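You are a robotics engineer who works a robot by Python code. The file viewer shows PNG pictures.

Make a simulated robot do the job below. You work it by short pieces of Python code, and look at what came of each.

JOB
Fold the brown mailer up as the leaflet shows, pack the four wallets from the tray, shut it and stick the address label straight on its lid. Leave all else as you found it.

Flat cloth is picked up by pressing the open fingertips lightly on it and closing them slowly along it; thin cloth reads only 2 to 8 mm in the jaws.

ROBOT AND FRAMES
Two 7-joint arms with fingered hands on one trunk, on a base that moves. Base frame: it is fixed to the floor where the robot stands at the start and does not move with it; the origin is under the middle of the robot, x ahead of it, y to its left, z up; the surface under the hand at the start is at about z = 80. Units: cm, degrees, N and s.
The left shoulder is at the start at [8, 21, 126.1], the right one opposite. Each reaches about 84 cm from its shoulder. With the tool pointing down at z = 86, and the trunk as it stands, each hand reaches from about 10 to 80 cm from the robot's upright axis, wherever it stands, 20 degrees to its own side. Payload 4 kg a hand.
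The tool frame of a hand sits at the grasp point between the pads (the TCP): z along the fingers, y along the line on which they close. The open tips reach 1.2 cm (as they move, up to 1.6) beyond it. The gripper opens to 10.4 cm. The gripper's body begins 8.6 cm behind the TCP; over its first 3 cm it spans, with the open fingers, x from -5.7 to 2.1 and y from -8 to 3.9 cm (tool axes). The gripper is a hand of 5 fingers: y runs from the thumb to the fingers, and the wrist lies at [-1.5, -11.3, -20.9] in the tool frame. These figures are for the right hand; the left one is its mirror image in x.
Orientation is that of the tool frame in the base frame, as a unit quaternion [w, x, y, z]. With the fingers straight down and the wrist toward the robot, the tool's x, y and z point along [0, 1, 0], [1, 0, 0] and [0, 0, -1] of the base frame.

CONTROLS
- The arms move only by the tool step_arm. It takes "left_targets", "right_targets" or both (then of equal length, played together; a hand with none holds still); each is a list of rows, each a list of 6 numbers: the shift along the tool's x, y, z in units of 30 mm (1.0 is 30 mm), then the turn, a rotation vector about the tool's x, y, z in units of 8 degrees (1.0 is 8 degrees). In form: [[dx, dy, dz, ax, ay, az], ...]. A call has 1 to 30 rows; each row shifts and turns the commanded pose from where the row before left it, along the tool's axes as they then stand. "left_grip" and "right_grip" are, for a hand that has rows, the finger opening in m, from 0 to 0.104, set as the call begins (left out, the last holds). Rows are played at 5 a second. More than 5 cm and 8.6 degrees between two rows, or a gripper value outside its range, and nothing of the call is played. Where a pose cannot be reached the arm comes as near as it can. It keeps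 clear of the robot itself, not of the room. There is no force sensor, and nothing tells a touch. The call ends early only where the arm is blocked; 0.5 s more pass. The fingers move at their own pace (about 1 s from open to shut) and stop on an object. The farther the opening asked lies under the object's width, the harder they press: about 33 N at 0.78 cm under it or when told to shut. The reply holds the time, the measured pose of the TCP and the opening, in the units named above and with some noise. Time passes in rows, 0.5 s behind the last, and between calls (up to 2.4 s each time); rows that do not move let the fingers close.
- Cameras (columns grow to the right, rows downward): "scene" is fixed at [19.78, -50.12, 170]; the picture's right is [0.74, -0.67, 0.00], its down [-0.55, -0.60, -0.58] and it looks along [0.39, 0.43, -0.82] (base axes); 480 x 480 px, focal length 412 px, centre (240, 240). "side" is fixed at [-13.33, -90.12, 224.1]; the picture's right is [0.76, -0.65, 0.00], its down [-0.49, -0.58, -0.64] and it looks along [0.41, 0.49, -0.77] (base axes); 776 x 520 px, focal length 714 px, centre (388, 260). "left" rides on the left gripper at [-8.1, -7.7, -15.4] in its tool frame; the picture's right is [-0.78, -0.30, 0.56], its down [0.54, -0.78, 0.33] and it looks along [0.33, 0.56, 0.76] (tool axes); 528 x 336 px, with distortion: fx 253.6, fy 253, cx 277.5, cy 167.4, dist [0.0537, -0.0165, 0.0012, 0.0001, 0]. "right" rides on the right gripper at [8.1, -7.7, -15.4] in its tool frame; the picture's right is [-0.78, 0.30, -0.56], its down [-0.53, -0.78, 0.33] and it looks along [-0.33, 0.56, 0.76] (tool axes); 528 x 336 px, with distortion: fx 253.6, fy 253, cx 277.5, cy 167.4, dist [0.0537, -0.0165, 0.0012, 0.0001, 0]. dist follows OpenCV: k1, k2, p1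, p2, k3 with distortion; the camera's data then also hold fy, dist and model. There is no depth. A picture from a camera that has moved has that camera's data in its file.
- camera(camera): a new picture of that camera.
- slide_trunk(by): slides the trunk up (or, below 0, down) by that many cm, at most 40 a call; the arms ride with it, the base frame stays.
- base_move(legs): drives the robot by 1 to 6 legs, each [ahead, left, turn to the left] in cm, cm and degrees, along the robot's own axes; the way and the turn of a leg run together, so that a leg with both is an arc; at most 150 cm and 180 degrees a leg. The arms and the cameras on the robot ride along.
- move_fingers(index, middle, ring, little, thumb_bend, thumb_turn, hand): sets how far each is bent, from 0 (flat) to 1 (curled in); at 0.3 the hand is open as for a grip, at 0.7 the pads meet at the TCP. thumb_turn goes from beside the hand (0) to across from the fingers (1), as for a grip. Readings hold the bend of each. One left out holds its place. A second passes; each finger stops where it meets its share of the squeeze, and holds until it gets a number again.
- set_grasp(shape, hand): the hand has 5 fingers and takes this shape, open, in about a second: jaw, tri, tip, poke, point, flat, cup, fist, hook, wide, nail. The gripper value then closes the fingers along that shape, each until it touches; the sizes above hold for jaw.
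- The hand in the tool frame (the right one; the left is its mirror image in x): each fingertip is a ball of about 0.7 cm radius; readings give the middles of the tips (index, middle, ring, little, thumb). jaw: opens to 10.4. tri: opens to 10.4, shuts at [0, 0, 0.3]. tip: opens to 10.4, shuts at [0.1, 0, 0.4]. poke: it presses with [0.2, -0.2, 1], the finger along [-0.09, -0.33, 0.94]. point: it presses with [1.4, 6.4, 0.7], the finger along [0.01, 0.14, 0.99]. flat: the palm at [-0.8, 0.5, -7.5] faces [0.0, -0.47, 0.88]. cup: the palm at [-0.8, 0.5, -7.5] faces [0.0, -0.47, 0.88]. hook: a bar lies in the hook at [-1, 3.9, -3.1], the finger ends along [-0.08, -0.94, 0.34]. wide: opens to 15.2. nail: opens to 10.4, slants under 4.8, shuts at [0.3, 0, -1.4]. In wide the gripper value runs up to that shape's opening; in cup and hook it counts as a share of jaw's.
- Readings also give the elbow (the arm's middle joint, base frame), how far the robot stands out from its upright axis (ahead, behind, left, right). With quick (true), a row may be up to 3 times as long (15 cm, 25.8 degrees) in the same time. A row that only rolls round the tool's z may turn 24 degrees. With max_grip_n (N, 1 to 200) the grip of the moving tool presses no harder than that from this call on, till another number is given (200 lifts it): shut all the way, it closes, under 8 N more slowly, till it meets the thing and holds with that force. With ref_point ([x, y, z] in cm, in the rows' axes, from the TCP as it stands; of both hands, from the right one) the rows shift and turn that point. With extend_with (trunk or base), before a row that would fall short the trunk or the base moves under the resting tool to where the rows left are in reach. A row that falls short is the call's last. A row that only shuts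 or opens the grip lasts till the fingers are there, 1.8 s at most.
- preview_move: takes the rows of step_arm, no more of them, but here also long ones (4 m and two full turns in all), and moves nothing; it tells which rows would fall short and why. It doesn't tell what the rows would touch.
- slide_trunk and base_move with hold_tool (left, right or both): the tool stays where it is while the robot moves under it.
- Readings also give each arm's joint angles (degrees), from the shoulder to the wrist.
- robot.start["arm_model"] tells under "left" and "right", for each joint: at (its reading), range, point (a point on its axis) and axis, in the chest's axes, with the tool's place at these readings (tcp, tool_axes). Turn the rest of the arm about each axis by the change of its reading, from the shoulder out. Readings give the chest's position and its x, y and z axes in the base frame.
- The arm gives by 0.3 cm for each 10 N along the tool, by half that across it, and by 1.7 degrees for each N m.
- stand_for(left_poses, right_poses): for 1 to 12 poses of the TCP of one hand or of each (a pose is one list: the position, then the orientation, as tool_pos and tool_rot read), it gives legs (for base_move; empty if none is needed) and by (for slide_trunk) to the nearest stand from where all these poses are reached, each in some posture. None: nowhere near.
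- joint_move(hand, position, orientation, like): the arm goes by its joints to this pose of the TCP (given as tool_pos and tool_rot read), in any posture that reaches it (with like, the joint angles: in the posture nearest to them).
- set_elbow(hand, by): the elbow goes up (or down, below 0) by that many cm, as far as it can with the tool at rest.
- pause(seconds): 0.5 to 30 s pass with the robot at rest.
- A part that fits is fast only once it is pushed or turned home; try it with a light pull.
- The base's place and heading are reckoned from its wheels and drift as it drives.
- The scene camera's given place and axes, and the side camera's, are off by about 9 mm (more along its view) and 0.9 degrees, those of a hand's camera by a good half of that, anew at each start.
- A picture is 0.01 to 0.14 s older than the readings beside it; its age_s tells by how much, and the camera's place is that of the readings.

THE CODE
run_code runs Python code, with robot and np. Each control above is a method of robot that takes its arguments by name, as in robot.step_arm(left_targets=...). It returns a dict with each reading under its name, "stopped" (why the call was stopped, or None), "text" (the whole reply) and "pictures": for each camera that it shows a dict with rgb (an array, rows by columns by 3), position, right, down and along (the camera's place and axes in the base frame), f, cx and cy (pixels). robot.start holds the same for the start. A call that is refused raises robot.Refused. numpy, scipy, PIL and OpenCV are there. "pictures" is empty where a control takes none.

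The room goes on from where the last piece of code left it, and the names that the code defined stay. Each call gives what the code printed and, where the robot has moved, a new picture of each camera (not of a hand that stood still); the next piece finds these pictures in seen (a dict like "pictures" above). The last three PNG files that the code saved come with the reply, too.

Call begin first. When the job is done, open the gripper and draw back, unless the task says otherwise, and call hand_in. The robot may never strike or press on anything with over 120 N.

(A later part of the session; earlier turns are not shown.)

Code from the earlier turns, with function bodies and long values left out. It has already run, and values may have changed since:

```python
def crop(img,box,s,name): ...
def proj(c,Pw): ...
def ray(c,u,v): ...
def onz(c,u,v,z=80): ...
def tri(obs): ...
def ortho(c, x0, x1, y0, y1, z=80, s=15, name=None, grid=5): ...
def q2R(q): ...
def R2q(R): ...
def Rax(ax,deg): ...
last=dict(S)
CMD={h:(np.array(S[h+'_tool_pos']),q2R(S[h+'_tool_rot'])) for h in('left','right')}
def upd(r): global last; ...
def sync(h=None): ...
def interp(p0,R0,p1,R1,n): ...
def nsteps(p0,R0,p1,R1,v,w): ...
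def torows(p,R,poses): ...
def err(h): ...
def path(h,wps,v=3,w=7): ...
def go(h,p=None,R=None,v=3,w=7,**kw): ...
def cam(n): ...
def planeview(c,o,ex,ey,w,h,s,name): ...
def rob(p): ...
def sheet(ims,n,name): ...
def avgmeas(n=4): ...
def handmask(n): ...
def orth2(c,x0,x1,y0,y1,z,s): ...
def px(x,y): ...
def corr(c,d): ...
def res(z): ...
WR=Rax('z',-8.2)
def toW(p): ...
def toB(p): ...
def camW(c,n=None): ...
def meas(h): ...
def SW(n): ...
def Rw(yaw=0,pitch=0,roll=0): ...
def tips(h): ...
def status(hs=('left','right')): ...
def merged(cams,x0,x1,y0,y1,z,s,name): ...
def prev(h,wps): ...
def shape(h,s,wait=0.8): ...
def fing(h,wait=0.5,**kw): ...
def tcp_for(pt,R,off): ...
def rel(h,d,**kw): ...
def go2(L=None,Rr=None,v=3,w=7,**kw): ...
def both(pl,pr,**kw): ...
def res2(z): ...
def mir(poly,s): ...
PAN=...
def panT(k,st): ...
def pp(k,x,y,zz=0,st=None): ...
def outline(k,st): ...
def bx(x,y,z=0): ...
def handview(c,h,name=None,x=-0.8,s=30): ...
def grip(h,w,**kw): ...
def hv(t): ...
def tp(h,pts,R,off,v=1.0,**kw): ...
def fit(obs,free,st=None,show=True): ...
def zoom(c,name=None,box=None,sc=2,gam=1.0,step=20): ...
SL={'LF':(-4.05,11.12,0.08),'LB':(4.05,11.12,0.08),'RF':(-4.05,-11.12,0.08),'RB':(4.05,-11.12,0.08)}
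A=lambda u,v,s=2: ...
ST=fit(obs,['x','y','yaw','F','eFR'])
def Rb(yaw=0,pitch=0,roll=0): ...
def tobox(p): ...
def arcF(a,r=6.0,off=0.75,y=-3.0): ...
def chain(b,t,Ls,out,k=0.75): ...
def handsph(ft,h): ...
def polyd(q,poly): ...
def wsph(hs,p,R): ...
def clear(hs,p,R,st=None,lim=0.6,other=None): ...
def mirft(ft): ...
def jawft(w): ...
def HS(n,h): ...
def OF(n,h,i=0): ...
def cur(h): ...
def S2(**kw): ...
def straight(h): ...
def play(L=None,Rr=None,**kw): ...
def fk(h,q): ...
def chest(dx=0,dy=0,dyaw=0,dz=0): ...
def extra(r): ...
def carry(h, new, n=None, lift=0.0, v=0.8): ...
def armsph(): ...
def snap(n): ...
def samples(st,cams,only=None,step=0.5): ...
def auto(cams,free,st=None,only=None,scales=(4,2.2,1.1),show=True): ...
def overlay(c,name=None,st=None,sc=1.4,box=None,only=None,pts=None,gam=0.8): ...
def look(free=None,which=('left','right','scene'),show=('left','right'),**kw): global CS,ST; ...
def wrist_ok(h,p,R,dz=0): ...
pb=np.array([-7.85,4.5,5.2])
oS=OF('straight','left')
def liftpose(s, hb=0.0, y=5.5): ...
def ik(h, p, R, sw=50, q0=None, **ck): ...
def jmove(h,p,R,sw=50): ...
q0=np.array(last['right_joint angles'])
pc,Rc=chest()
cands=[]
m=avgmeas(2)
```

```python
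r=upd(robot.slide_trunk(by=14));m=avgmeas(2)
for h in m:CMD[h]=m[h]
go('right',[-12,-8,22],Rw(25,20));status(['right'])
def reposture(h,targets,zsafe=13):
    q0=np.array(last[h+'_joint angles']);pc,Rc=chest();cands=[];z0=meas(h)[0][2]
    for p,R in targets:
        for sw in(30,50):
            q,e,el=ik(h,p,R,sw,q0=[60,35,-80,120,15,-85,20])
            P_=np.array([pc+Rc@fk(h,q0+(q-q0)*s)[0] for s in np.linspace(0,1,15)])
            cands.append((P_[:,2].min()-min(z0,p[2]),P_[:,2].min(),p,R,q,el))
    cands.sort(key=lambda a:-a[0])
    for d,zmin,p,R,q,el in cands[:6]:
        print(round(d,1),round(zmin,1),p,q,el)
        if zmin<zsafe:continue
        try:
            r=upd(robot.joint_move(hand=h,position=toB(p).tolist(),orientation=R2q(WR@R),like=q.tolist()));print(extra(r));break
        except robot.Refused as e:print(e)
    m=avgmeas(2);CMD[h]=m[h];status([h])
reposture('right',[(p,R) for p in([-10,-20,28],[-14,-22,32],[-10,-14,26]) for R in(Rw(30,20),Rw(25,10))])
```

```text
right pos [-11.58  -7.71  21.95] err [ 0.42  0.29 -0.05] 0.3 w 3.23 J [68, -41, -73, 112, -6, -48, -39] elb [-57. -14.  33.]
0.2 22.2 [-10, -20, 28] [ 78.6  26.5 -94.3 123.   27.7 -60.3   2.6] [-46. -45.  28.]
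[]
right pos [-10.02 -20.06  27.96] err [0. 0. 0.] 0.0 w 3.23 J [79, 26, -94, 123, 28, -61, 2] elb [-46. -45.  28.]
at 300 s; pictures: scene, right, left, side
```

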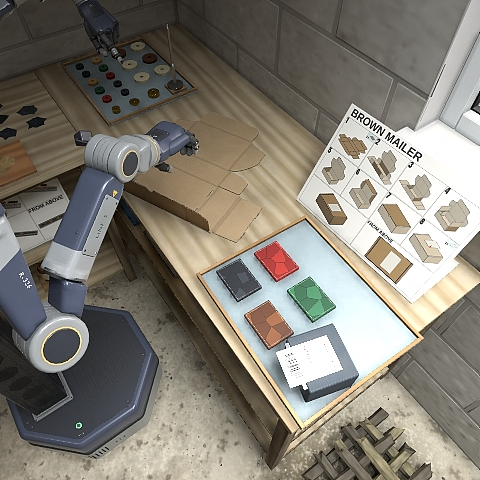

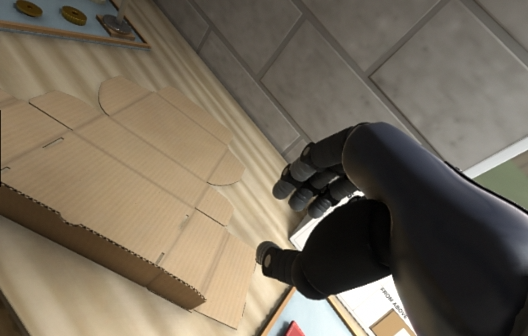

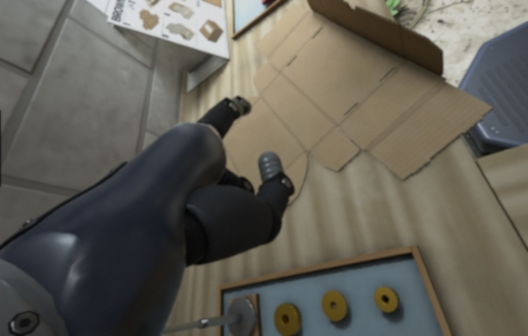

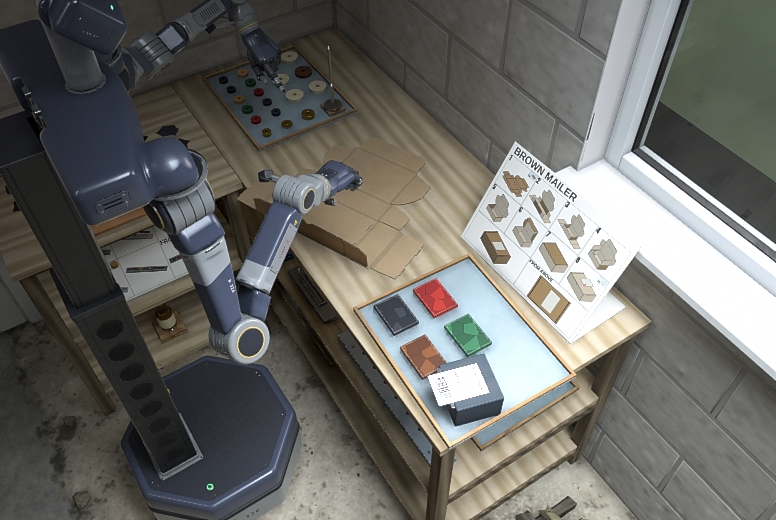

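```python
def resync(hs=('left','right'),n=2):
    m=avgmeas(n)
    for h in hs:CMD[h]=m[h]
def swivel(h):
    pc,Rc=chest();_,_,pts,_=fk(h,last[h+'_joint angles']);sh,el,w=pts[1],pts[3],pts[5];e=(w-sh)/np.linalg.norm(w-sh);sg=1 if h=='left' else -1
    dn=np.array([0,0,-1.]);dn=dn-e*(dn@e);dn/=np.linalg.norm(dn);ou=np.cross(e,dn)*sg
    return round(float(np.degrees(np.arctan2((el-sh)@ou,(el-sh)@dn))))
def status(hs=('left','right')):
    for h in hs:
        e=err(h);print(h,'box',np.round(tobox(meas(h)[0]),2),'err',e[0],e[1],'w',last[h+'_grip_width'],'J',[round(a) for a in last[h+'_joint angles']],'elb',np.round(toW(last[h+'_elbow'])),'sw',swivel(h))
upd(robot.set_elbow(hand='right',by=10));upd(robot.slide_trunk(by=-14));resync()
go('right',bx(-7.85,5.5,12),Rb(0,5));status()
look(['x','y','yaw','F'],which=('right',),show=())
LP=[liftpose(0),liftpose(20),liftpose(35,2),liftpose(45,5)];t=prev('right',LP);print(t)
assert 'every' in t
go('right',*LP[0],v=1.5);grip('right',0);robot.pause(seconds=0.5);print(np.round(tobox(tips('right')),2))
play(Rr=path('right',LP[1:],1.2,4));status()
look(None,show=('left','scene'))
```

```text
left box [16.83 32.56  9.6 ] err [ 0.08  0.04 -0.09] 0.0 w 5.07 J [50, 68, -50, 34, 82, -99, -100] elb [-33.  33.  29.] sw 46
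right box [-8.02  5.4  11.75] err [-0.12 -0.16 -0.25] 0.2 w 3.23 J [9, 48, -80, 107, 13, -88, 59] elb [-26. -36.  20.] sw 49
{'x': -5.43, 'y': -2.6, 'yaw': 24.3, 'F': 87.2} n [850] score 344
every row is in reach
[[-7.54  6.09  4.36]
 [-7.47  4.38  4.48]
 [-7.63  2.74  4.8 ]
 [-7.88  1.2   5.99]
 [-8.76  5.47  4.41]]
left box [16.77 32.09  9.6 ] err [ 0.09  0.02 -0.09] 0.0 w 5.07 J [50, 68, -50, 35, 82, -99, -100] elb [-32.  33.  29.] sw 46
right box [ 1.47  5.36 19.24] err [ 0.12 -0.1  -0.28] 0.1 w 0.0 J [-18, 78, -55, 47, 53, -101, 32] elb [-19. -23.  34.] sw 53
at 315 s; pictures: scene, right, left, side, a.png
```

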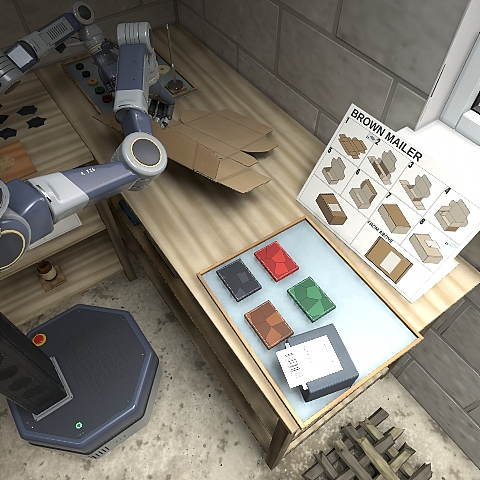

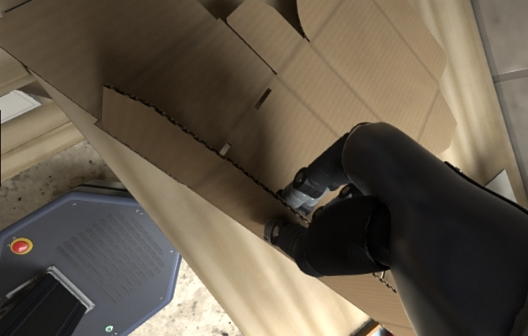

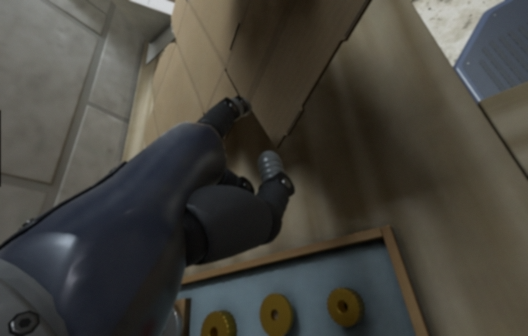

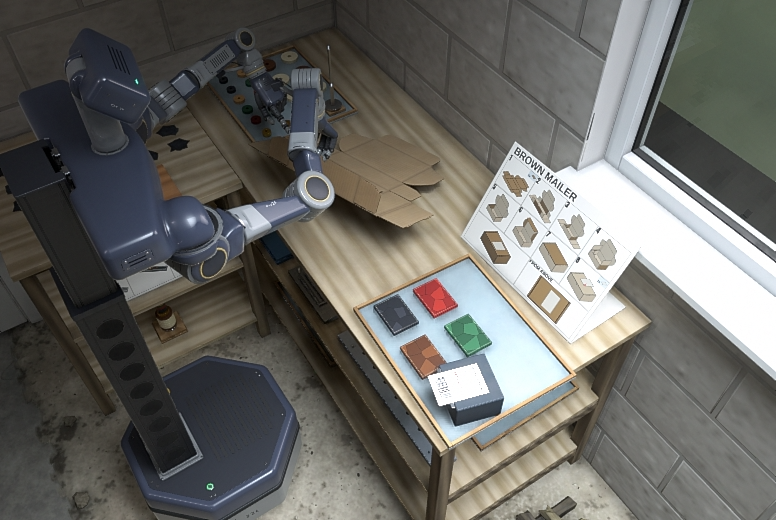

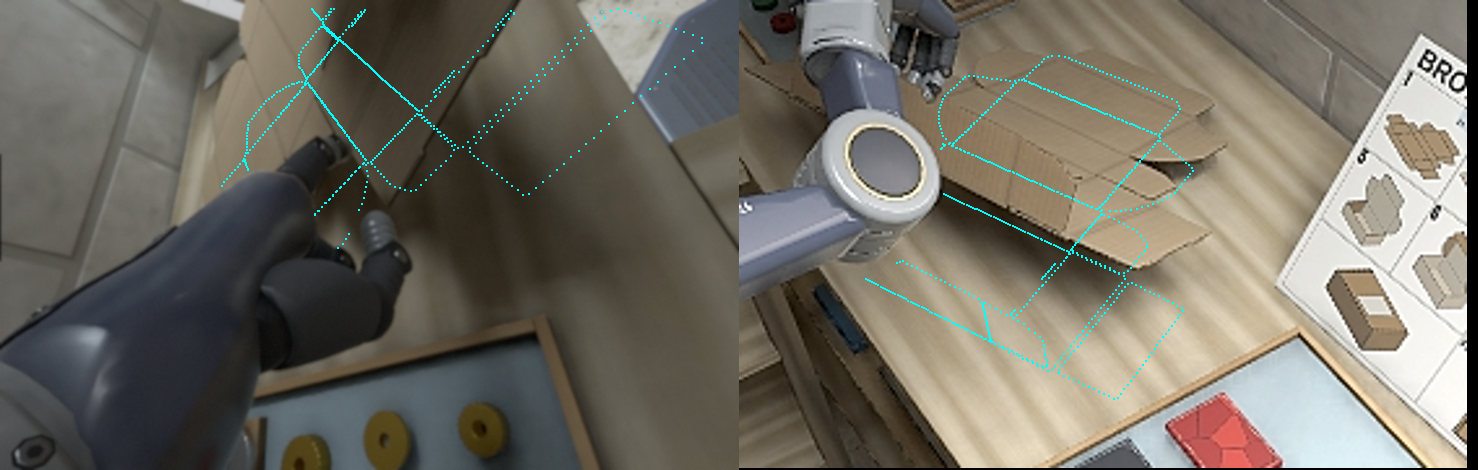

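```python
def panT(k,st):
    if k=='bot': return Rax('z',st['yaw'])@Rax('y',st.get('pitch',0))@Rax('x',st.get('roll',0)),np.array([st['x'],st['y'],0.09+st.get('z',0)])
    par,pt,ax,_=PAN[k];R,t=panT(par,st);Q=Rax(ax,st[k]);p=np.array([*pt,0.])
    return R@Q,t+R@(p-Q@p)
ST0=dict(ST)
cr=CS['right'];cl=CS['left'];cs=CS['scene'];A=lambda u,v,s=1:np.array([u/s,v/s])
obs=[(cr,'bot',SL['LB'],A(263,98)),(cr,'bot',(7.7,11.6,0),A(277,75)),(cr,'B',(15,10.9,0),A(305,39)),(cr,'eFL',(-13.2,18.75,0),A(103,86)),
(cs,'IR',(7.1,-26.9,0),A(271.5,179.6)),(cs,'IR',(-7.1,-26.9,0),A(245,193.5)),(cs,'lid',(29.95,-10.5,0),A(253.8,133.5)),(cs,'dR',(26.9,-17.05,0),A(277.3,146.2)),(cl,'IL',(7.1,26.9,0),A(279,149))]
st=dict(ST);st.update(x=0,y=0,z=11,pitch=32,roll=0,B=15,lid=10,T=7)
st=fit(obs,['x','y','z','yaw','pitch','roll','F','B','lid','SL','SR'],st)
st=auto([cr,cl,cs],['x','y','z','yaw','pitch','roll','F','B','lid','T','SL','SR'],st,scales=(2.2,1.1))
sheet([overlay(cl,st=st),overlay(cr,st=st)],2,'a.png')
for k,p in [('B',(7.65,11.45)),('B',(15,11)),('eBL',(8,18.75)),('eBL',(13.2,18.75)),('dL',(19.5,16)),('dL',(27,17)),('lid',(30,10.7)),('IL',(7.1,26.9)),('IL',(-7.1,26.9)),('T',(36.8,10)),('T',(36.8,-10))]:print(k,p,np.round(tobox(pp(k,*p,st=st)),1),np.round(pp(k,*p,st=st),1))
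print(np.round(tobox(tips('left')),1),clear(*cur('left'),st,2))
```

```text
{'x': np.float64(0.28), 'y': np.float64(-0.68), 'z': np.float64(12.44), 'yaw': np.float64(20.21), 'pitch': np.float64(24.9), 'roll': np.float64(-2.71), 'F': np.float64(92.95), 'B': np.float64(3.84), 'lid': np.float64(-1.11), 'SL': np.float64(0.67), 'SR': np.float64(-4.85)} rms 2.6
{'x': -0.22, 'y': -0.99, 'z': 12.5, 'yaw': 18.3, 'pitch': 23.4, 'roll': -2.4, 'F': 94.6, 'B': 3.5, 'lid': 2.3, 'T': 0.5, 'SL': -1.2, 'SR': -0.1} n [685, 500, 873] score 680
B (7.65, 11.45) [13.4 10.   9.1] [ 2.7 12.   9.1]
B (15, 11) [20.2  8.9  6.6] [ 9.4 13.8  6.6]
eBL (8, 18.75) [14.4 17.2  8.7] [ 0.6 19.   8.7]
eBL (13.2, 18.75) [19.2 16.7  7. ] [ 5.2 20.6  7. ]
dL (19.5, 16) [24.9 13.4  5.1] [11.8 19.9  5.1]
dL (27, 17) [32.1 13.7  2.8] [18.2 23.1  2.8]
lid (30, 10.7) [34.4  7.1  2.1] [23.  18.1  2.1]
IL (7.1, 26.9) [14.1 25.4  8.5] [-3.  26.4  8.5]
IL (-7.1, 26.9) [ 1.1 26.8 14.1] [-15.4  22.3  14.1]
T (36.8, 10) [40.8  5.8  0.2] [29.4 19.5  0.2]
T (36.8, -10) [ 39.1 -14.1   0.9] [36.   0.6  0.9]
[[13.7 22.9 12.1]
 [17.9 32.6 15.3]
 [19.4 32.6 15.9]
 [20.5 32.4 16.4]
 [14.4 29.5 12.2]] []
at 315 s; pictures: a.png
```

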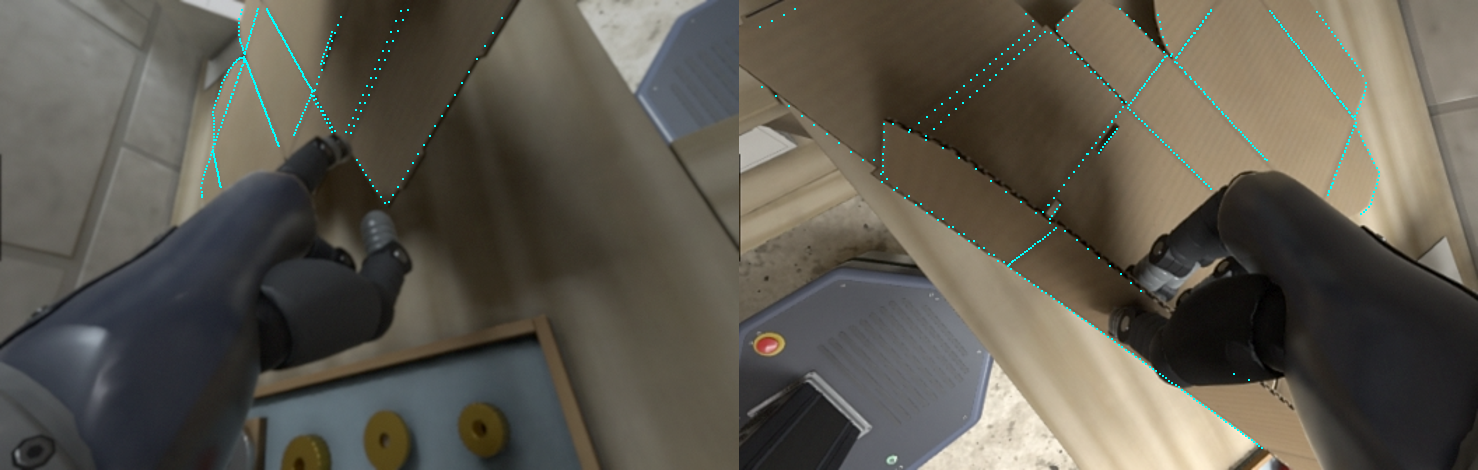

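```python
d=Rax('z',ST0['yaw'])@np.array([-6.0,-2.0,0])
go('right',CMD['right'][0]+d,Rb(0,-24),v=0.8,w=2)
st['x']+=d[0];st['y']+=d[1];st['yaw']+=2
CS={n:snap(n) for n in('left','right','scene')}
FREE=['x','y','z','yaw','pitch','roll','F','B','lid']
st=auto(list(CS.values()),FREE,st,scales=(6,4,2.2,1.1))
sheet([overlay(CS['left'],st=st),overlay(CS['right'],st=st)],2,'a.png')
for k,p in [('B',(7.65,11.45)),('B',(15,11)),('eBL',(13.2,18.75)),('dL',(19.5,16)),('dL',(27,17)),('IL',(7.1,26.9))]:print(k,p,np.round(tobox(pp(k,*p,st=st)),1))
hsL=HS('straight','left')
for yaw,pit in((-100,0),(-100,10),(-92,10)):
  RLb=Rb(yaw,pit)
  for tp_ in [(13,20,3.2),(13,14,3.2),(13,9,3.2),(12,8,3.2)]:
    p=tcp_for(bx(*tp_),RLb,oS);print(yaw,pit,tp_,wrist_ok('left',p,RLb),clear(hsL,p,RLb,st,0.5,other=cur('right')))
```

```text
{'x': -4.66, 'y': -5.24, 'z': 12.5, 'yaw': 18.0, 'pitch': 23.4, 'roll': -2.4, 'F': 88.1, 'B': 4.6, 'lid': 19.7} n [519, 671, 890] score 643
B (7.65, 11.45) [7.6 7.9 9.2]
B (15, 11) [14.5  6.7  6.8]
eBL (13.2, 18.75) [13.5 14.6  7.1]
dL (19.5, 16) [19.5 11.3  6.7]
dL (27, 17) [27.  11.6  6.8]
IL (7.1, 26.9) [ 8.4 23.3  8.5]
-100 0 (13, 20, 3.2) 57.1 []
-100 0 (13, 14, 3.2) 56.3 []
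-100 0 (13, 9, 3.2) 56.1 ['eBL:ind1 -0.8']
-100 0 (12, 8, 3.2) 55.2 ['eBL:ind1 -0.9']
-100 10 (13, 20, 3.2) 59.5 []
-100 10 (13, 14, 3.2) 58.5 []
-100 10 (13, 9, 3.2) 58.1 ['eBL:ind1 -0.1']
-100 10 (12, 8, 3.2) 57.1 ['eBL:ind1 -0.8']
-92 10 (13, 20, 3.2) 56.8 []
-92 10 (13, 14, 3.2) 55.6 []
-92 10 (13, 9, 3.2) 55.1 ['eBL:ind1 -0.4']
-92 10 (12, 8, 3.2) 54.2 ['eBL:ind1 -0.6']
at 317 s; pictures: scene, right, side, a.png
```

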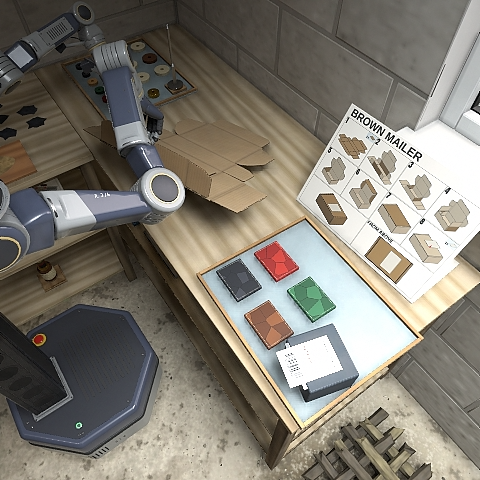

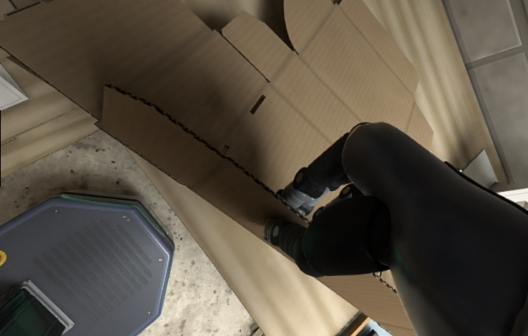

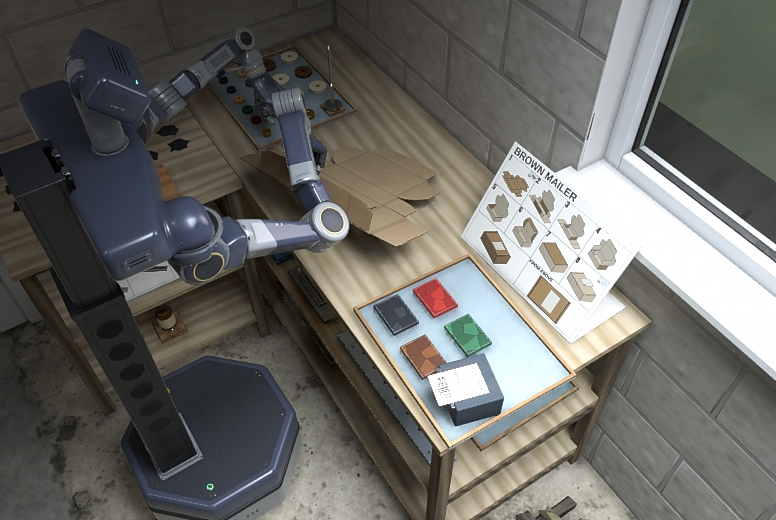

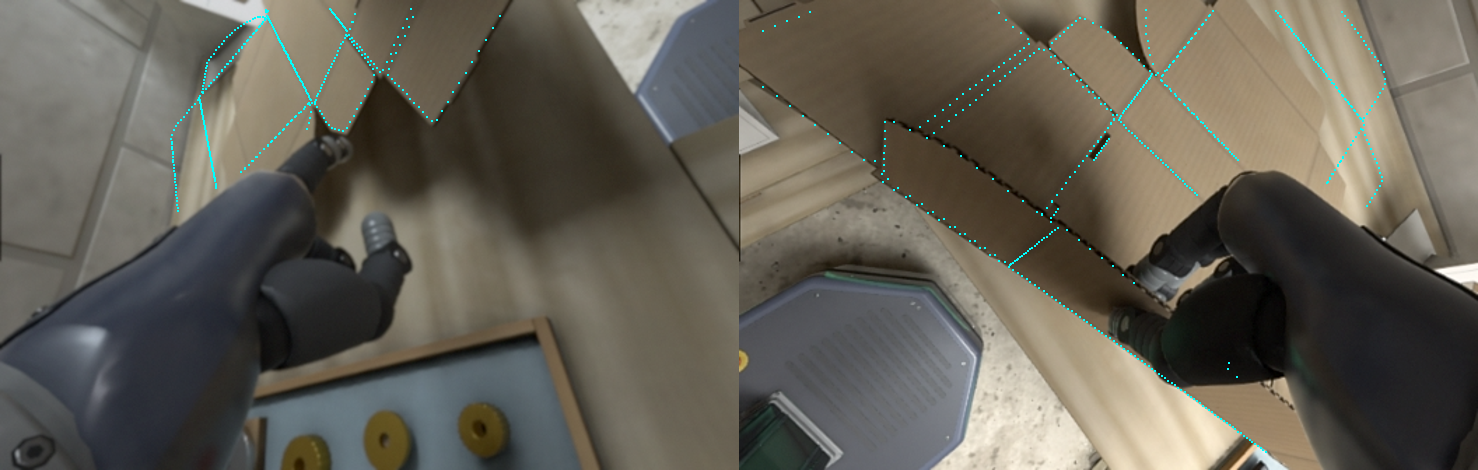

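```python
st['lid']=2.3
b0=pp('bot',7.65,0,st=st);tgt=np.array([1.63,1.3,b0[2]]);Q=Rax('z',7)
p,R=CMD['right'];go('right',tgt+Q@(p-b0),Q@R,v=0.7,w=1.5)
c=np.array([st['x'],st['y'],b0[2]]);c=tgt+Q@(c-b0);st.update(x=c[0],y=c[1],yaw=st['yaw']+7)
CS={n:snap(n) for n in('left','right','scene')}
st=auto(list(CS.values()),['x','y','z','yaw','pitch','roll','F','B'],st,scales=(6,4,2.2,1.1))
sheet([overlay(CS['left'],st=st),overlay(CS['right'],st=st)],2,'a.png')
b0=pp('bot',7.65,0,st=st);c=b0-Rax('z',st['yaw'])@[7.65,0,0];ST.update(x=c[0],y=c[1],yaw=st['yaw']);print(c,pp('IR',-7.1,-27.2))
for k,p in [('B',(7.65,11.45)),('B',(15,11)),('eBL',(13.2,18.75)),('dL',(19.5,16)),('dL',(27,17)),('IL',(7.1,26.9))]:print(k,p,np.round(tobox(pp(k,*p,st=st)),1))
for yaw,pit in((-100,8),(-92,8)):
  RLb=Rb(yaw,pit)
  for tp_ in [(14,24,10),(14,20,3.0),(14,14,3.0),(13.5,9.3,3.0)]:
    p=tcp_for(bx(*tp_),RLb,oS);print(yaw,pit,tp_,wrist_ok('left',p,RLb),clear(hsL,p,RLb,st,0.5,other=cur('right')))
```

```text
{'x': -5.03, 'y': -2.68, 'z': 12.3, 'yaw': 17.4, 'pitch': 23.4, 'roll': -3.5, 'F': 91.3, 'B': 12.5} n [481, 688, 886] score 585
[-5.63730961 -2.8676822   9.37914472] [ -4.26045648 -30.94532946   0.09      ]
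B (7.65, 11.45) [ 7.4 11.4  8.7]
B (15, 11) [14.6 11.1  7.4]
eBL (13.2, 18.75) [12.6 18.8  7.3]
dL (19.5, 16) [18.9 16.1  6.4]
dL (27, 17) [26.3 17.3  5.2]
IL (7.1, 26.9) [ 6.4 26.8  7.8]
-100 8 (14, 24, 10) 62.7 []
-100 8 (14, 20, 3.0) 63.7 []
-100 8 (14, 14, 3.0) 62.3 []
-100 8 (13.5, 9.3, 3.0) 61.2 ['eBL:ind1 -0.1', 'dL:lit1 -1.0']
-92 8 (14, 24, 10) 60.1 []
-92 8 (14, 20, 3.0) 61.0 []
-92 8 (14, 14, 3.0) 59.6 []
-92 8 (13.5, 9.3, 3.0) 58.4 ['eBL:ind1 -0.9', 'dL:lit1 -0.2']
at 318 s; pictures: scene, right, side, a.png
```

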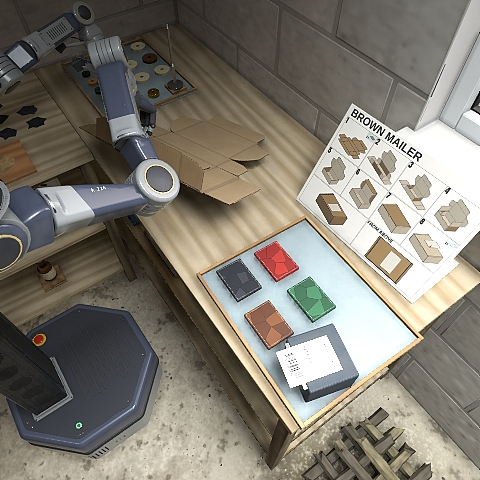

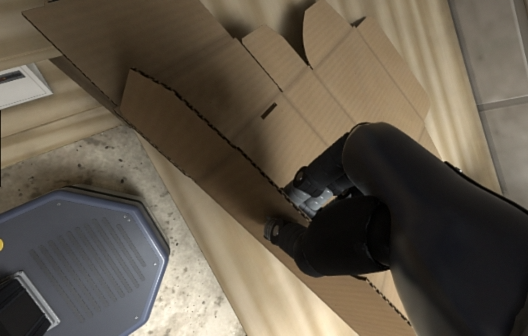

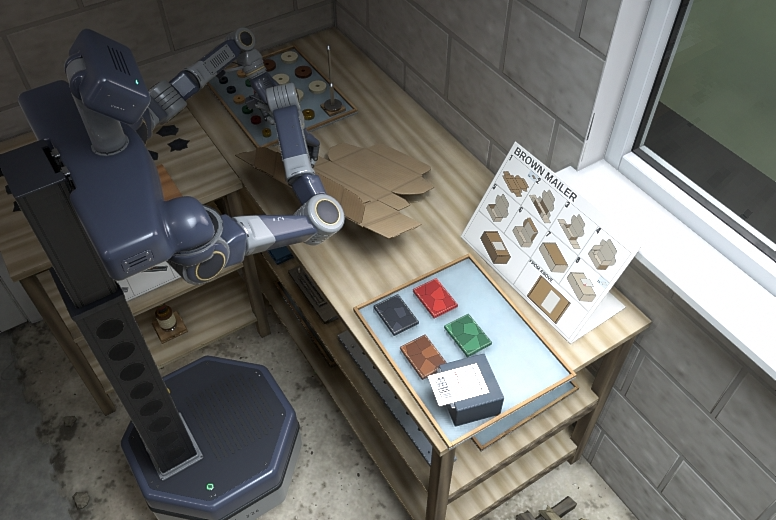

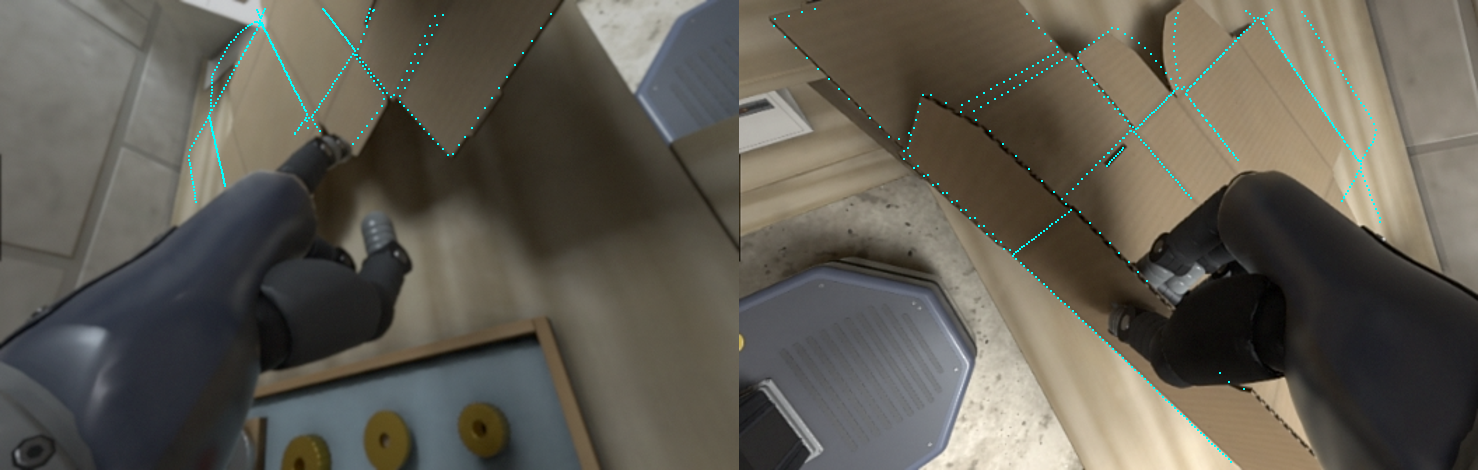

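```python
p,R=CMD['right'];d=np.array([-1.6,0.3,0]);go('right',p+d,Rb(5,-24),v=0.7,w=2)
st['x']+=d[0];st['y']+=d[1];st['B']=4;st['lid']=2.3;ST['x']+=d[0];ST['y']+=d[1]
RLb=Rb(-92,0)
go('left',tcp_for(bx(14.5,23,11),RLb,oS),RLb);go('left',tcp_for(bx(14.5,21.5,3.2),RLb,oS),RLb,v=1.5);status()
CS={n:snap(n) for n in('left','right','scene')}
st=auto(list(CS.values()),['x','y','z','yaw','pitch','roll','F'],st,scales=(4,2.2,1.1))
sheet([overlay(CS['left'],st=st,gam=0.6),overlay(CS['right'],st=st)],2,'a.png')
b0=pp('bot',7.65,0,st=st);c=b0-Rax('z',st['yaw'])@[7.65,0,0];ST.update(x=c[0],y=c[1],yaw=st['yaw']);print(c,pp('IR',-7.1,-27.2))
for k,p in [('B',(7.65,11.45)),('B',(15,11)),('eBL',(13.2,18.75)),('dL',(19.5,16)),('dL',(27,17)),('T',(36.8,10))]:print(k,p,np.round(tobox(pp(k,*p,st=st)),1))
print(np.round(tobox(tips('left')[0]),1))
for tp_ in [(14,14,2.6),(13.5,10,2.6),(13,9.3,2.6),(12,9.3,2.6)]:
    p=tcp_for(bx(*tp_),RLb,oS);print(tp_,wrist_ok('left',p,RLb),clear(hsL,p,RLb,st,0.5,other=cur('right')))
```

```text
left box [15.96 31.16  0.9 ] err [-0.09  0.01  0.2 ] 0.2 w 5.07 J [42, 65, -49, 18, 80, -88, -108] elb [-30.  30.  27.] sw 46
right box [-4.43  5.88 19.44] err [-0.07 -0.06 -0.08] 0.3 w 0.0 J [-11, 70, -57, 76, 49, -107, 50] elb [-19. -27.  30.] sw 52
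{'x': -7.13, 'y': -2.39, 'z': 12.2, 'yaw': 14.2, 'pitch': 23.4, 'roll': -0.7, 'F': 92.7} n [311, 716, 848] score 614
[-7.74693659 -2.54275284  9.24814472] [ -7.97636351 -30.6532022    0.09      ]
B (7.65, 11.45) [ 7.6 11.4  9.1]
B (15, 11) [14.5 11.   6.7]
eBL (13.2, 18.75) [12.8 18.8  7.2]
dL (19.5, 16) [18.8 16.   5.3]
dL (27, 17) [26.  17.   3.1]
T (36.8, 10) [35.4 10.   0.3]
[13.7 22.3  3.4]
(14, 14, 2.6) 57.1 ['eBL:ind1 0.3']
(13.5, 10, 2.6) 55.9 ['eBL:ind1 -0.9']
(13, 9.3, 2.6) 55.3 ['eBL:ind1 -1.0', 'dL:lit1 0.3']
(12, 9.3, 2.6) 54.4 ['eBL:mid1 -1.0']
at 323 s; pictures: scene, right, left, side, a.png
```

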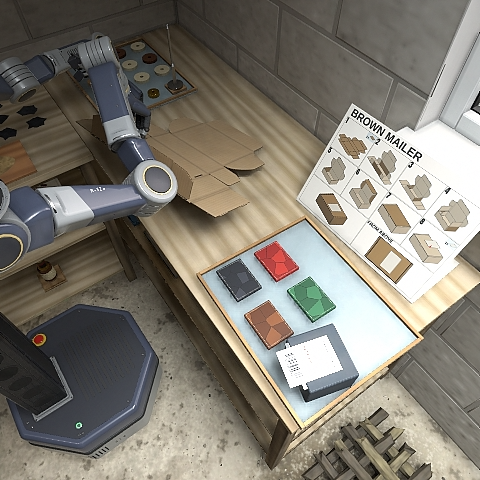

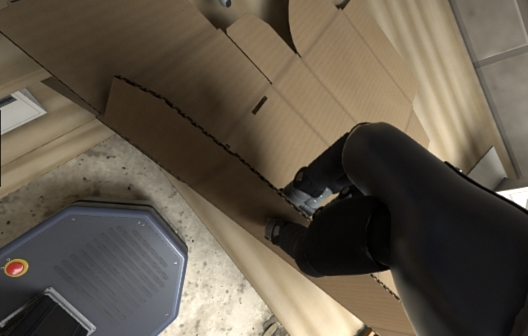

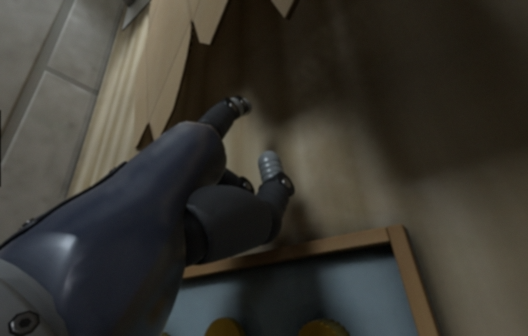

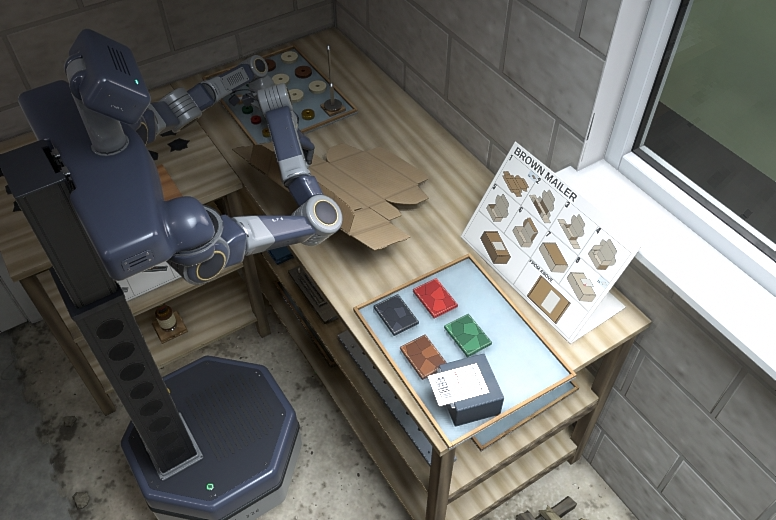

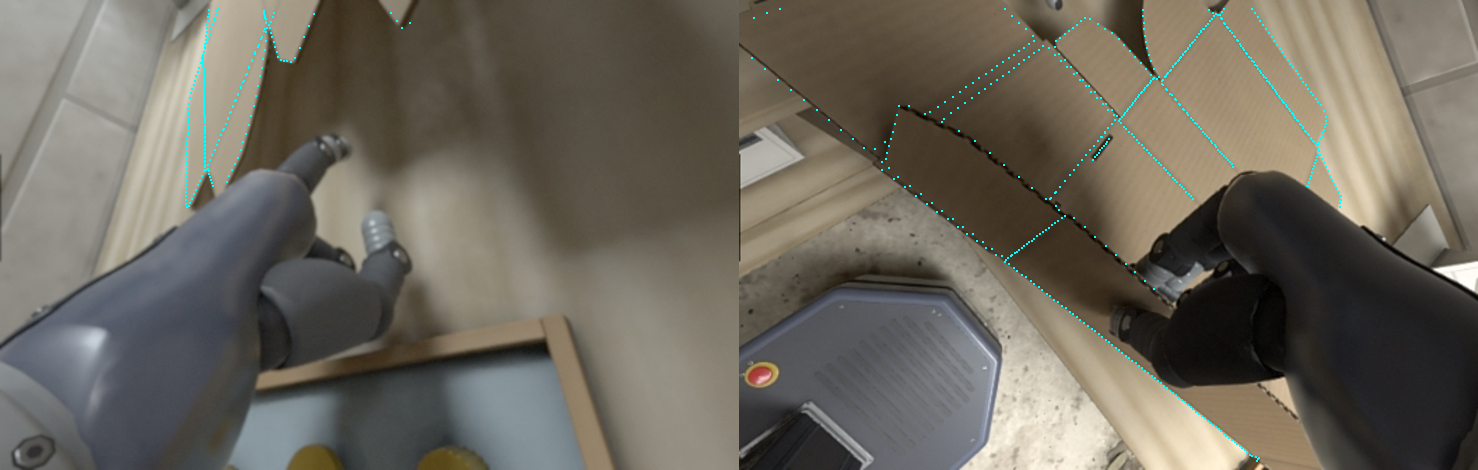

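```python
RLb=Rb(-96,0)
go('left',tcp_for(bx(14.5,17,2.4),RLb,oS),RLb,v=1.2);go('left',tcp_for(bx(14.5,10,2.4),RLb,oS),RLb,v=0.7)
pb=tobox(CMD['right'][0]);print(pb)
W_=[(bx(-6.0,pb[1],12.5),Rb(2,-12)),(bx(-7.2,pb[1],8),Rb(0,0)),(bx(-7.9,pb[1],5.1),Rb(0,10))]
print(prev('right',W_))
play(Rr=path('right',W_,1.0,3));status()
CS={n:snap(n) for n in('left','right','scene')}
st.update(x=ST['x']+0.3,y=ST['y'],z=1.6,pitch=-12,roll=2,F=87,B=-2,lid=-2)
st=auto(list(CS.values()),['x','y','z','yaw','pitch','roll','F'],st,scales=(6,4,2.2,1.1))
sheet([overlay(CS['left'],st=st,gam=0.6),overlay(CS['right'],st=st)],2,'a.png')
```

```text
NOTE ['left hand out of reach, approached as far as the arm can: row 5 (row 5: joint 4 at its end (1 is at the shoulder); short by 1.2 cm and 2.0 degrees)']
STOPPED None
left box [16.35 27.59  0.12] err [-0.61  0.98  0.22] 2.0 w 5.07 J [30, 70, -47, 2, 81, -86, -117] elb [-25.  26.  30.] sw 46
Traceback (most recent call last):
  File "code55", line 3, in <module>
    go('left',tcp_for(bx(14.5,17,2.4),RLb,oS),RLb,v=1.2);go('left',tcp_for(bx(14.5,10,2.4),RLb,oS),RLb,v=0.7)
    ~~^^^^^^^^^^^^^^^^^^^^^^^^^^^^^^^^^^^^^^^^^^^^^^^^^^
  File "code3", line 59, in go
    return play(L=ps,**kw) if h=='left' else play(Rr=ps,**kw)
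           ~~~~^^^^^^^^^^^
  File "code37", line 21, in play
    raise RuntimeError('move ended early')
RuntimeError: move ended early
at 324 s; pictures: scene, left, side
```

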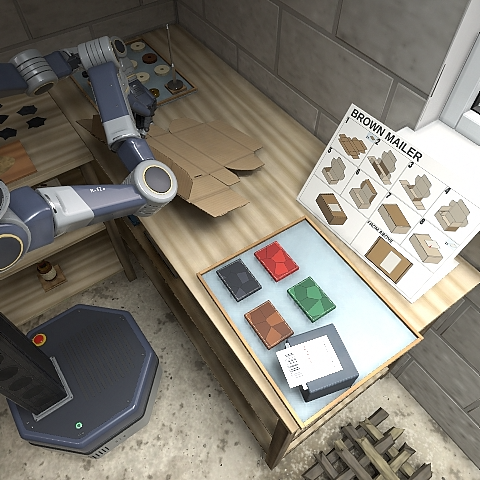

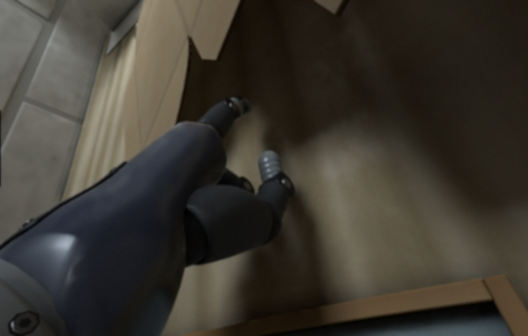

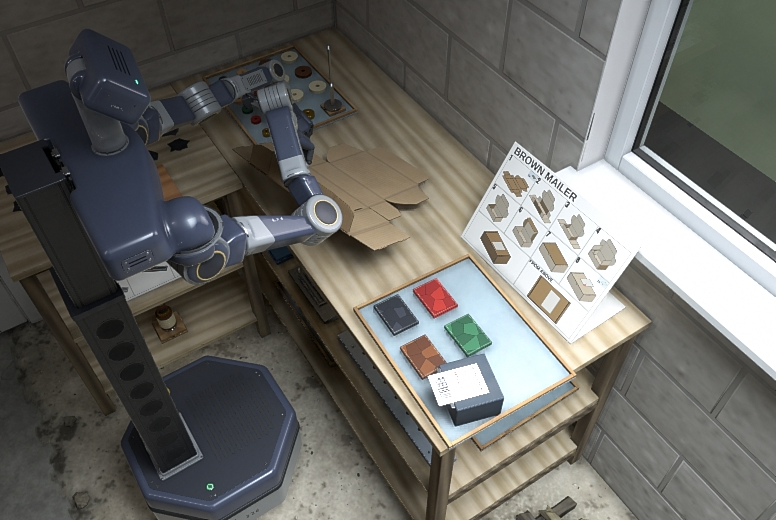

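```python
RLb=Rb(-92,0)
go('left',tcp_for(bx(14.3,17,2.6),RLb,oS),RLb,v=1.0)
r=upd(robot.slide_trunk(by=-6,hold_tool='both'));print(extra(r));resync();status()
RLb=Rb(-95,0);p=tcp_for(bx(14.5,10,2.4),RLb,oS);print(wrist_ok('left',p,RLb))
go('left',p,RLb,v=0.7)
pb=tobox(CMD['right'][0]);print(pb)
W_=[(bx(-6.0,pb[1],12.5),Rb(2,-12)),(bx(-7.2,pb[1],8),Rb(0,0)),(bx(-7.9,pb[1],5.1),Rb(0,10))]
t=prev('right',W_);assert 'every' in t,t
play(Rr=path('right',W_,1.0,3));status()
CS={n:snap(n) for n in('left','right','scene')}
st.update(x=ST['x']+0.3,y=ST['y'],z=1.6,pitch=-12,roll=2,F=87,B=-2,lid=-2)
st=auto(list(CS.values()),['x','y','z','yaw','pitch','roll','F'],st,scales=(6,4,2.2,1.1))
sheet([overlay(CS['left'],st=st,gam=0.6),overlay(CS['right'],st=st)],2,'a.png')
```

```text
[]
left box [15.62 26.51  0.11] err [0. 0. 0.] 0.0 w 5.07 J [40, 66, -51, 30, 81, -91, -98] elb [-29.  30.  22.] sw 47
right box [-4.23  5.44 19.45] err [0. 0. 0.] 0.0 w 0.0 J [-13, 78, -54, 74, 54, -112, 50] elb [-18. -26.  28.] sw 53
57.2
[-4.2323692   5.44084588 19.45      ]
left box [16.6  19.5   0.03] err [ 0.06 -0.01  0.13] 0.3 w 5.42 J [33, 66, -49, 30, 81, -88, -94] elb [-27.  27.  21.] sw 45
right box [-7.92  5.58  5.18] err [-0.06  0.13  0.08] 0.4 w 0.0 J [-1, 60, -93, 105, 12, -95, 87] elb [-21. -33.  20.] sw 67
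{'x': -8.04, 'y': -2.64, 'z': 2.2, 'yaw': 11.8, 'pitch': -17.4, 'roll': 0.4, 'F': 99.1} n [433, 689, 956] score 682
at 335 s; pictures: scene, right, left, side, a.png
```

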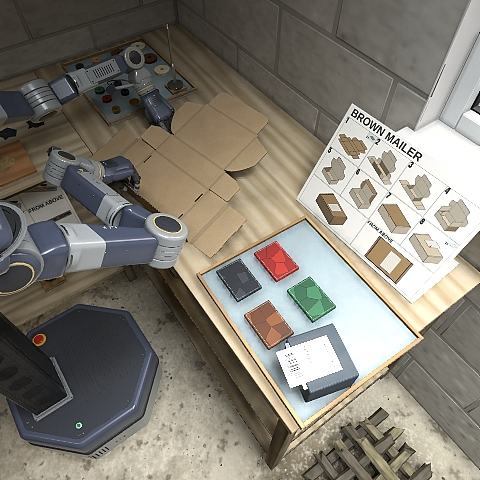

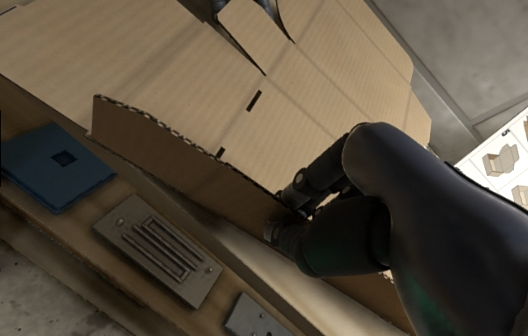

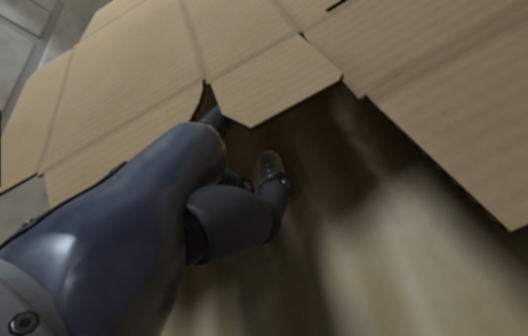

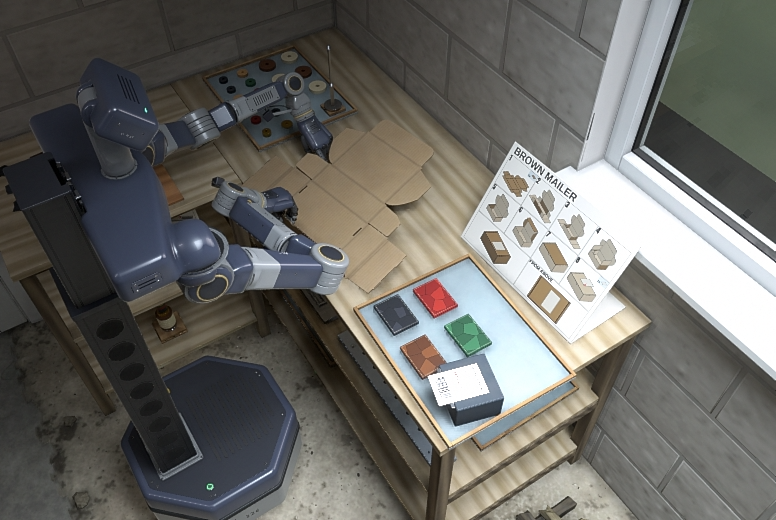

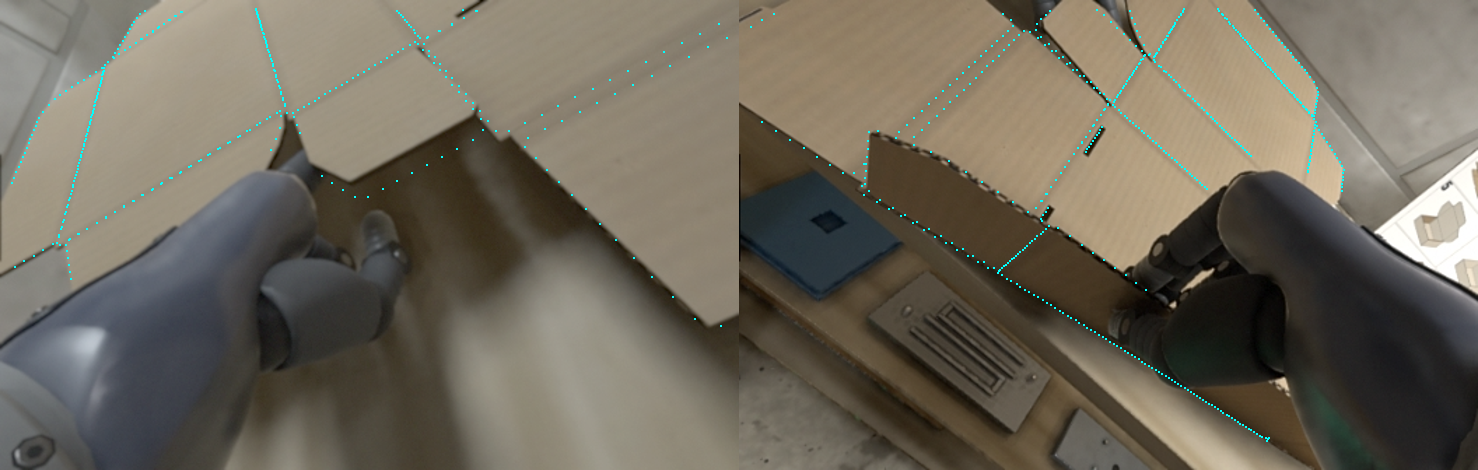

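```python
f0=pp('bot',-7.65,0,st=st);c=f0+Rax('z',st['yaw'])@[7.65,0,0];ST.update(x=c[0],y=c[1],yaw=st['yaw'],F=87)
print(c,np.round(tobox(tips('left')[0]),1))
RH=Rb(4,0);hsJ=HS('jaw','right');oJ=OF('jaw','right')
pH=tcp_for(bx(-1.5,9.5,0.75),RH,oJ);print(clear(hsJ,pH,RH,S2(B=40),1.0,other=cur('left')),wrist_ok('right',pH,RH))
grip('right',3.0)
go('right',CMD['right'][0]+[0,0,1.5],v=1);grip('right',10.4);robot.pause(seconds=0.5)
go('right',pH+[0,0,5],RH,v=1.2,w=4)
look(None,show=('left','right'))
status()
```

```text
[-7.69659827 -2.56341419 -0.04673876] [13.9 10.3  2.9]
['bot:mid3 -0.2', 'table:mid3 -0.0'] 39.1
left box [15.7  20.24 -0.06] err [0.03 0.02 0.04] 0.3 w 5.08 J [33, 66, -49, 30, 81, -88, -94] elb [-27.  27.  21.] sw 45
right box [-7.21  8.45  6.03] err [ 0.09  0.   -0.02] 0.1 w 10.3 J [-8, 63, -82, 95, 26, -94, 80] elb [-20. -29.  21.] sw 65
at 342 s; pictures: scene, right, left, side, a.png
```

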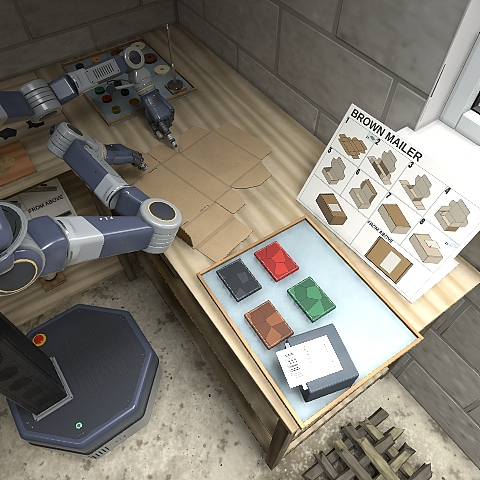

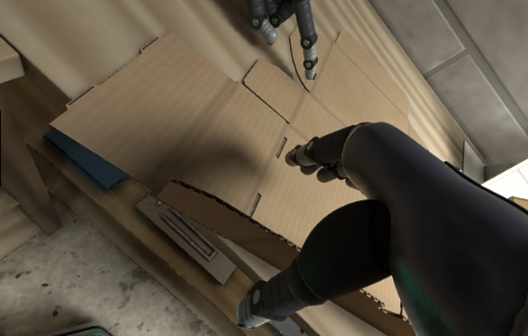

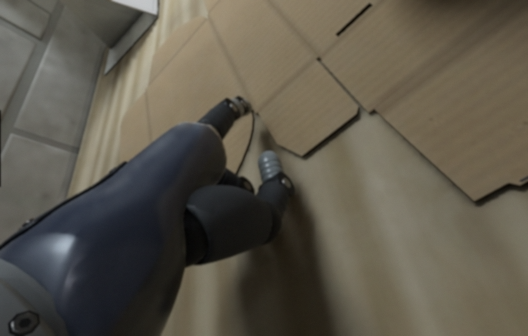

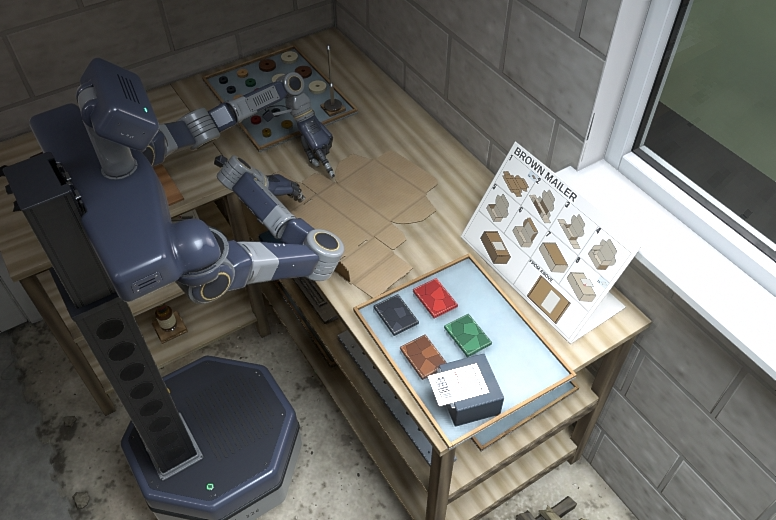

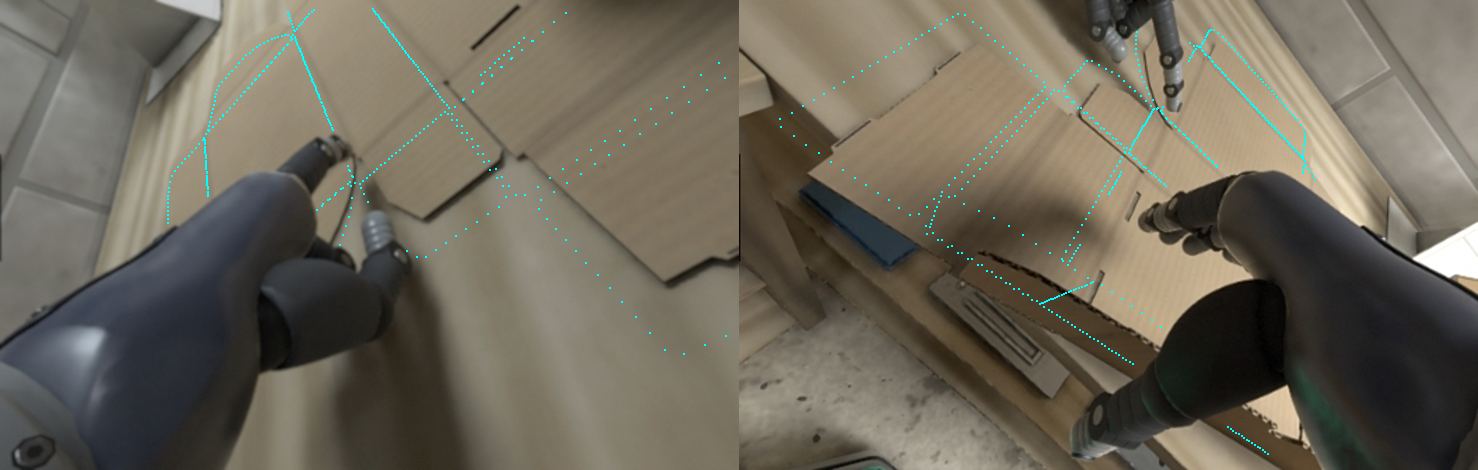

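```python
rel('left',[-2,3,9],v=2)
ST['x']+=0.3;ST['y']-=2.3
look(['x','y','yaw','F'],scales=(8,4,2.2,1.1),show=('right',))
ortho(CS['scene'],-25,30,-80,-10,0.17,9,'b.png');print(pp('IR',-7.1,-27.2),pp('IR',7.1,-27.2),pp('bot',-7.65,11.7))
```

```text
{'x': -7.97, 'y': -5.16, 'yaw': 12.9, 'F': 87.6} n [670, 674, 945] score 641
[ -8.82265712 -33.25859877   0.09      ] [  5.01968003 -30.09162826   0.09      ] [-18.03451898   4.53894217   0.09      ]
at 344 s; pictures: scene, left, side, a.png, b.png
```

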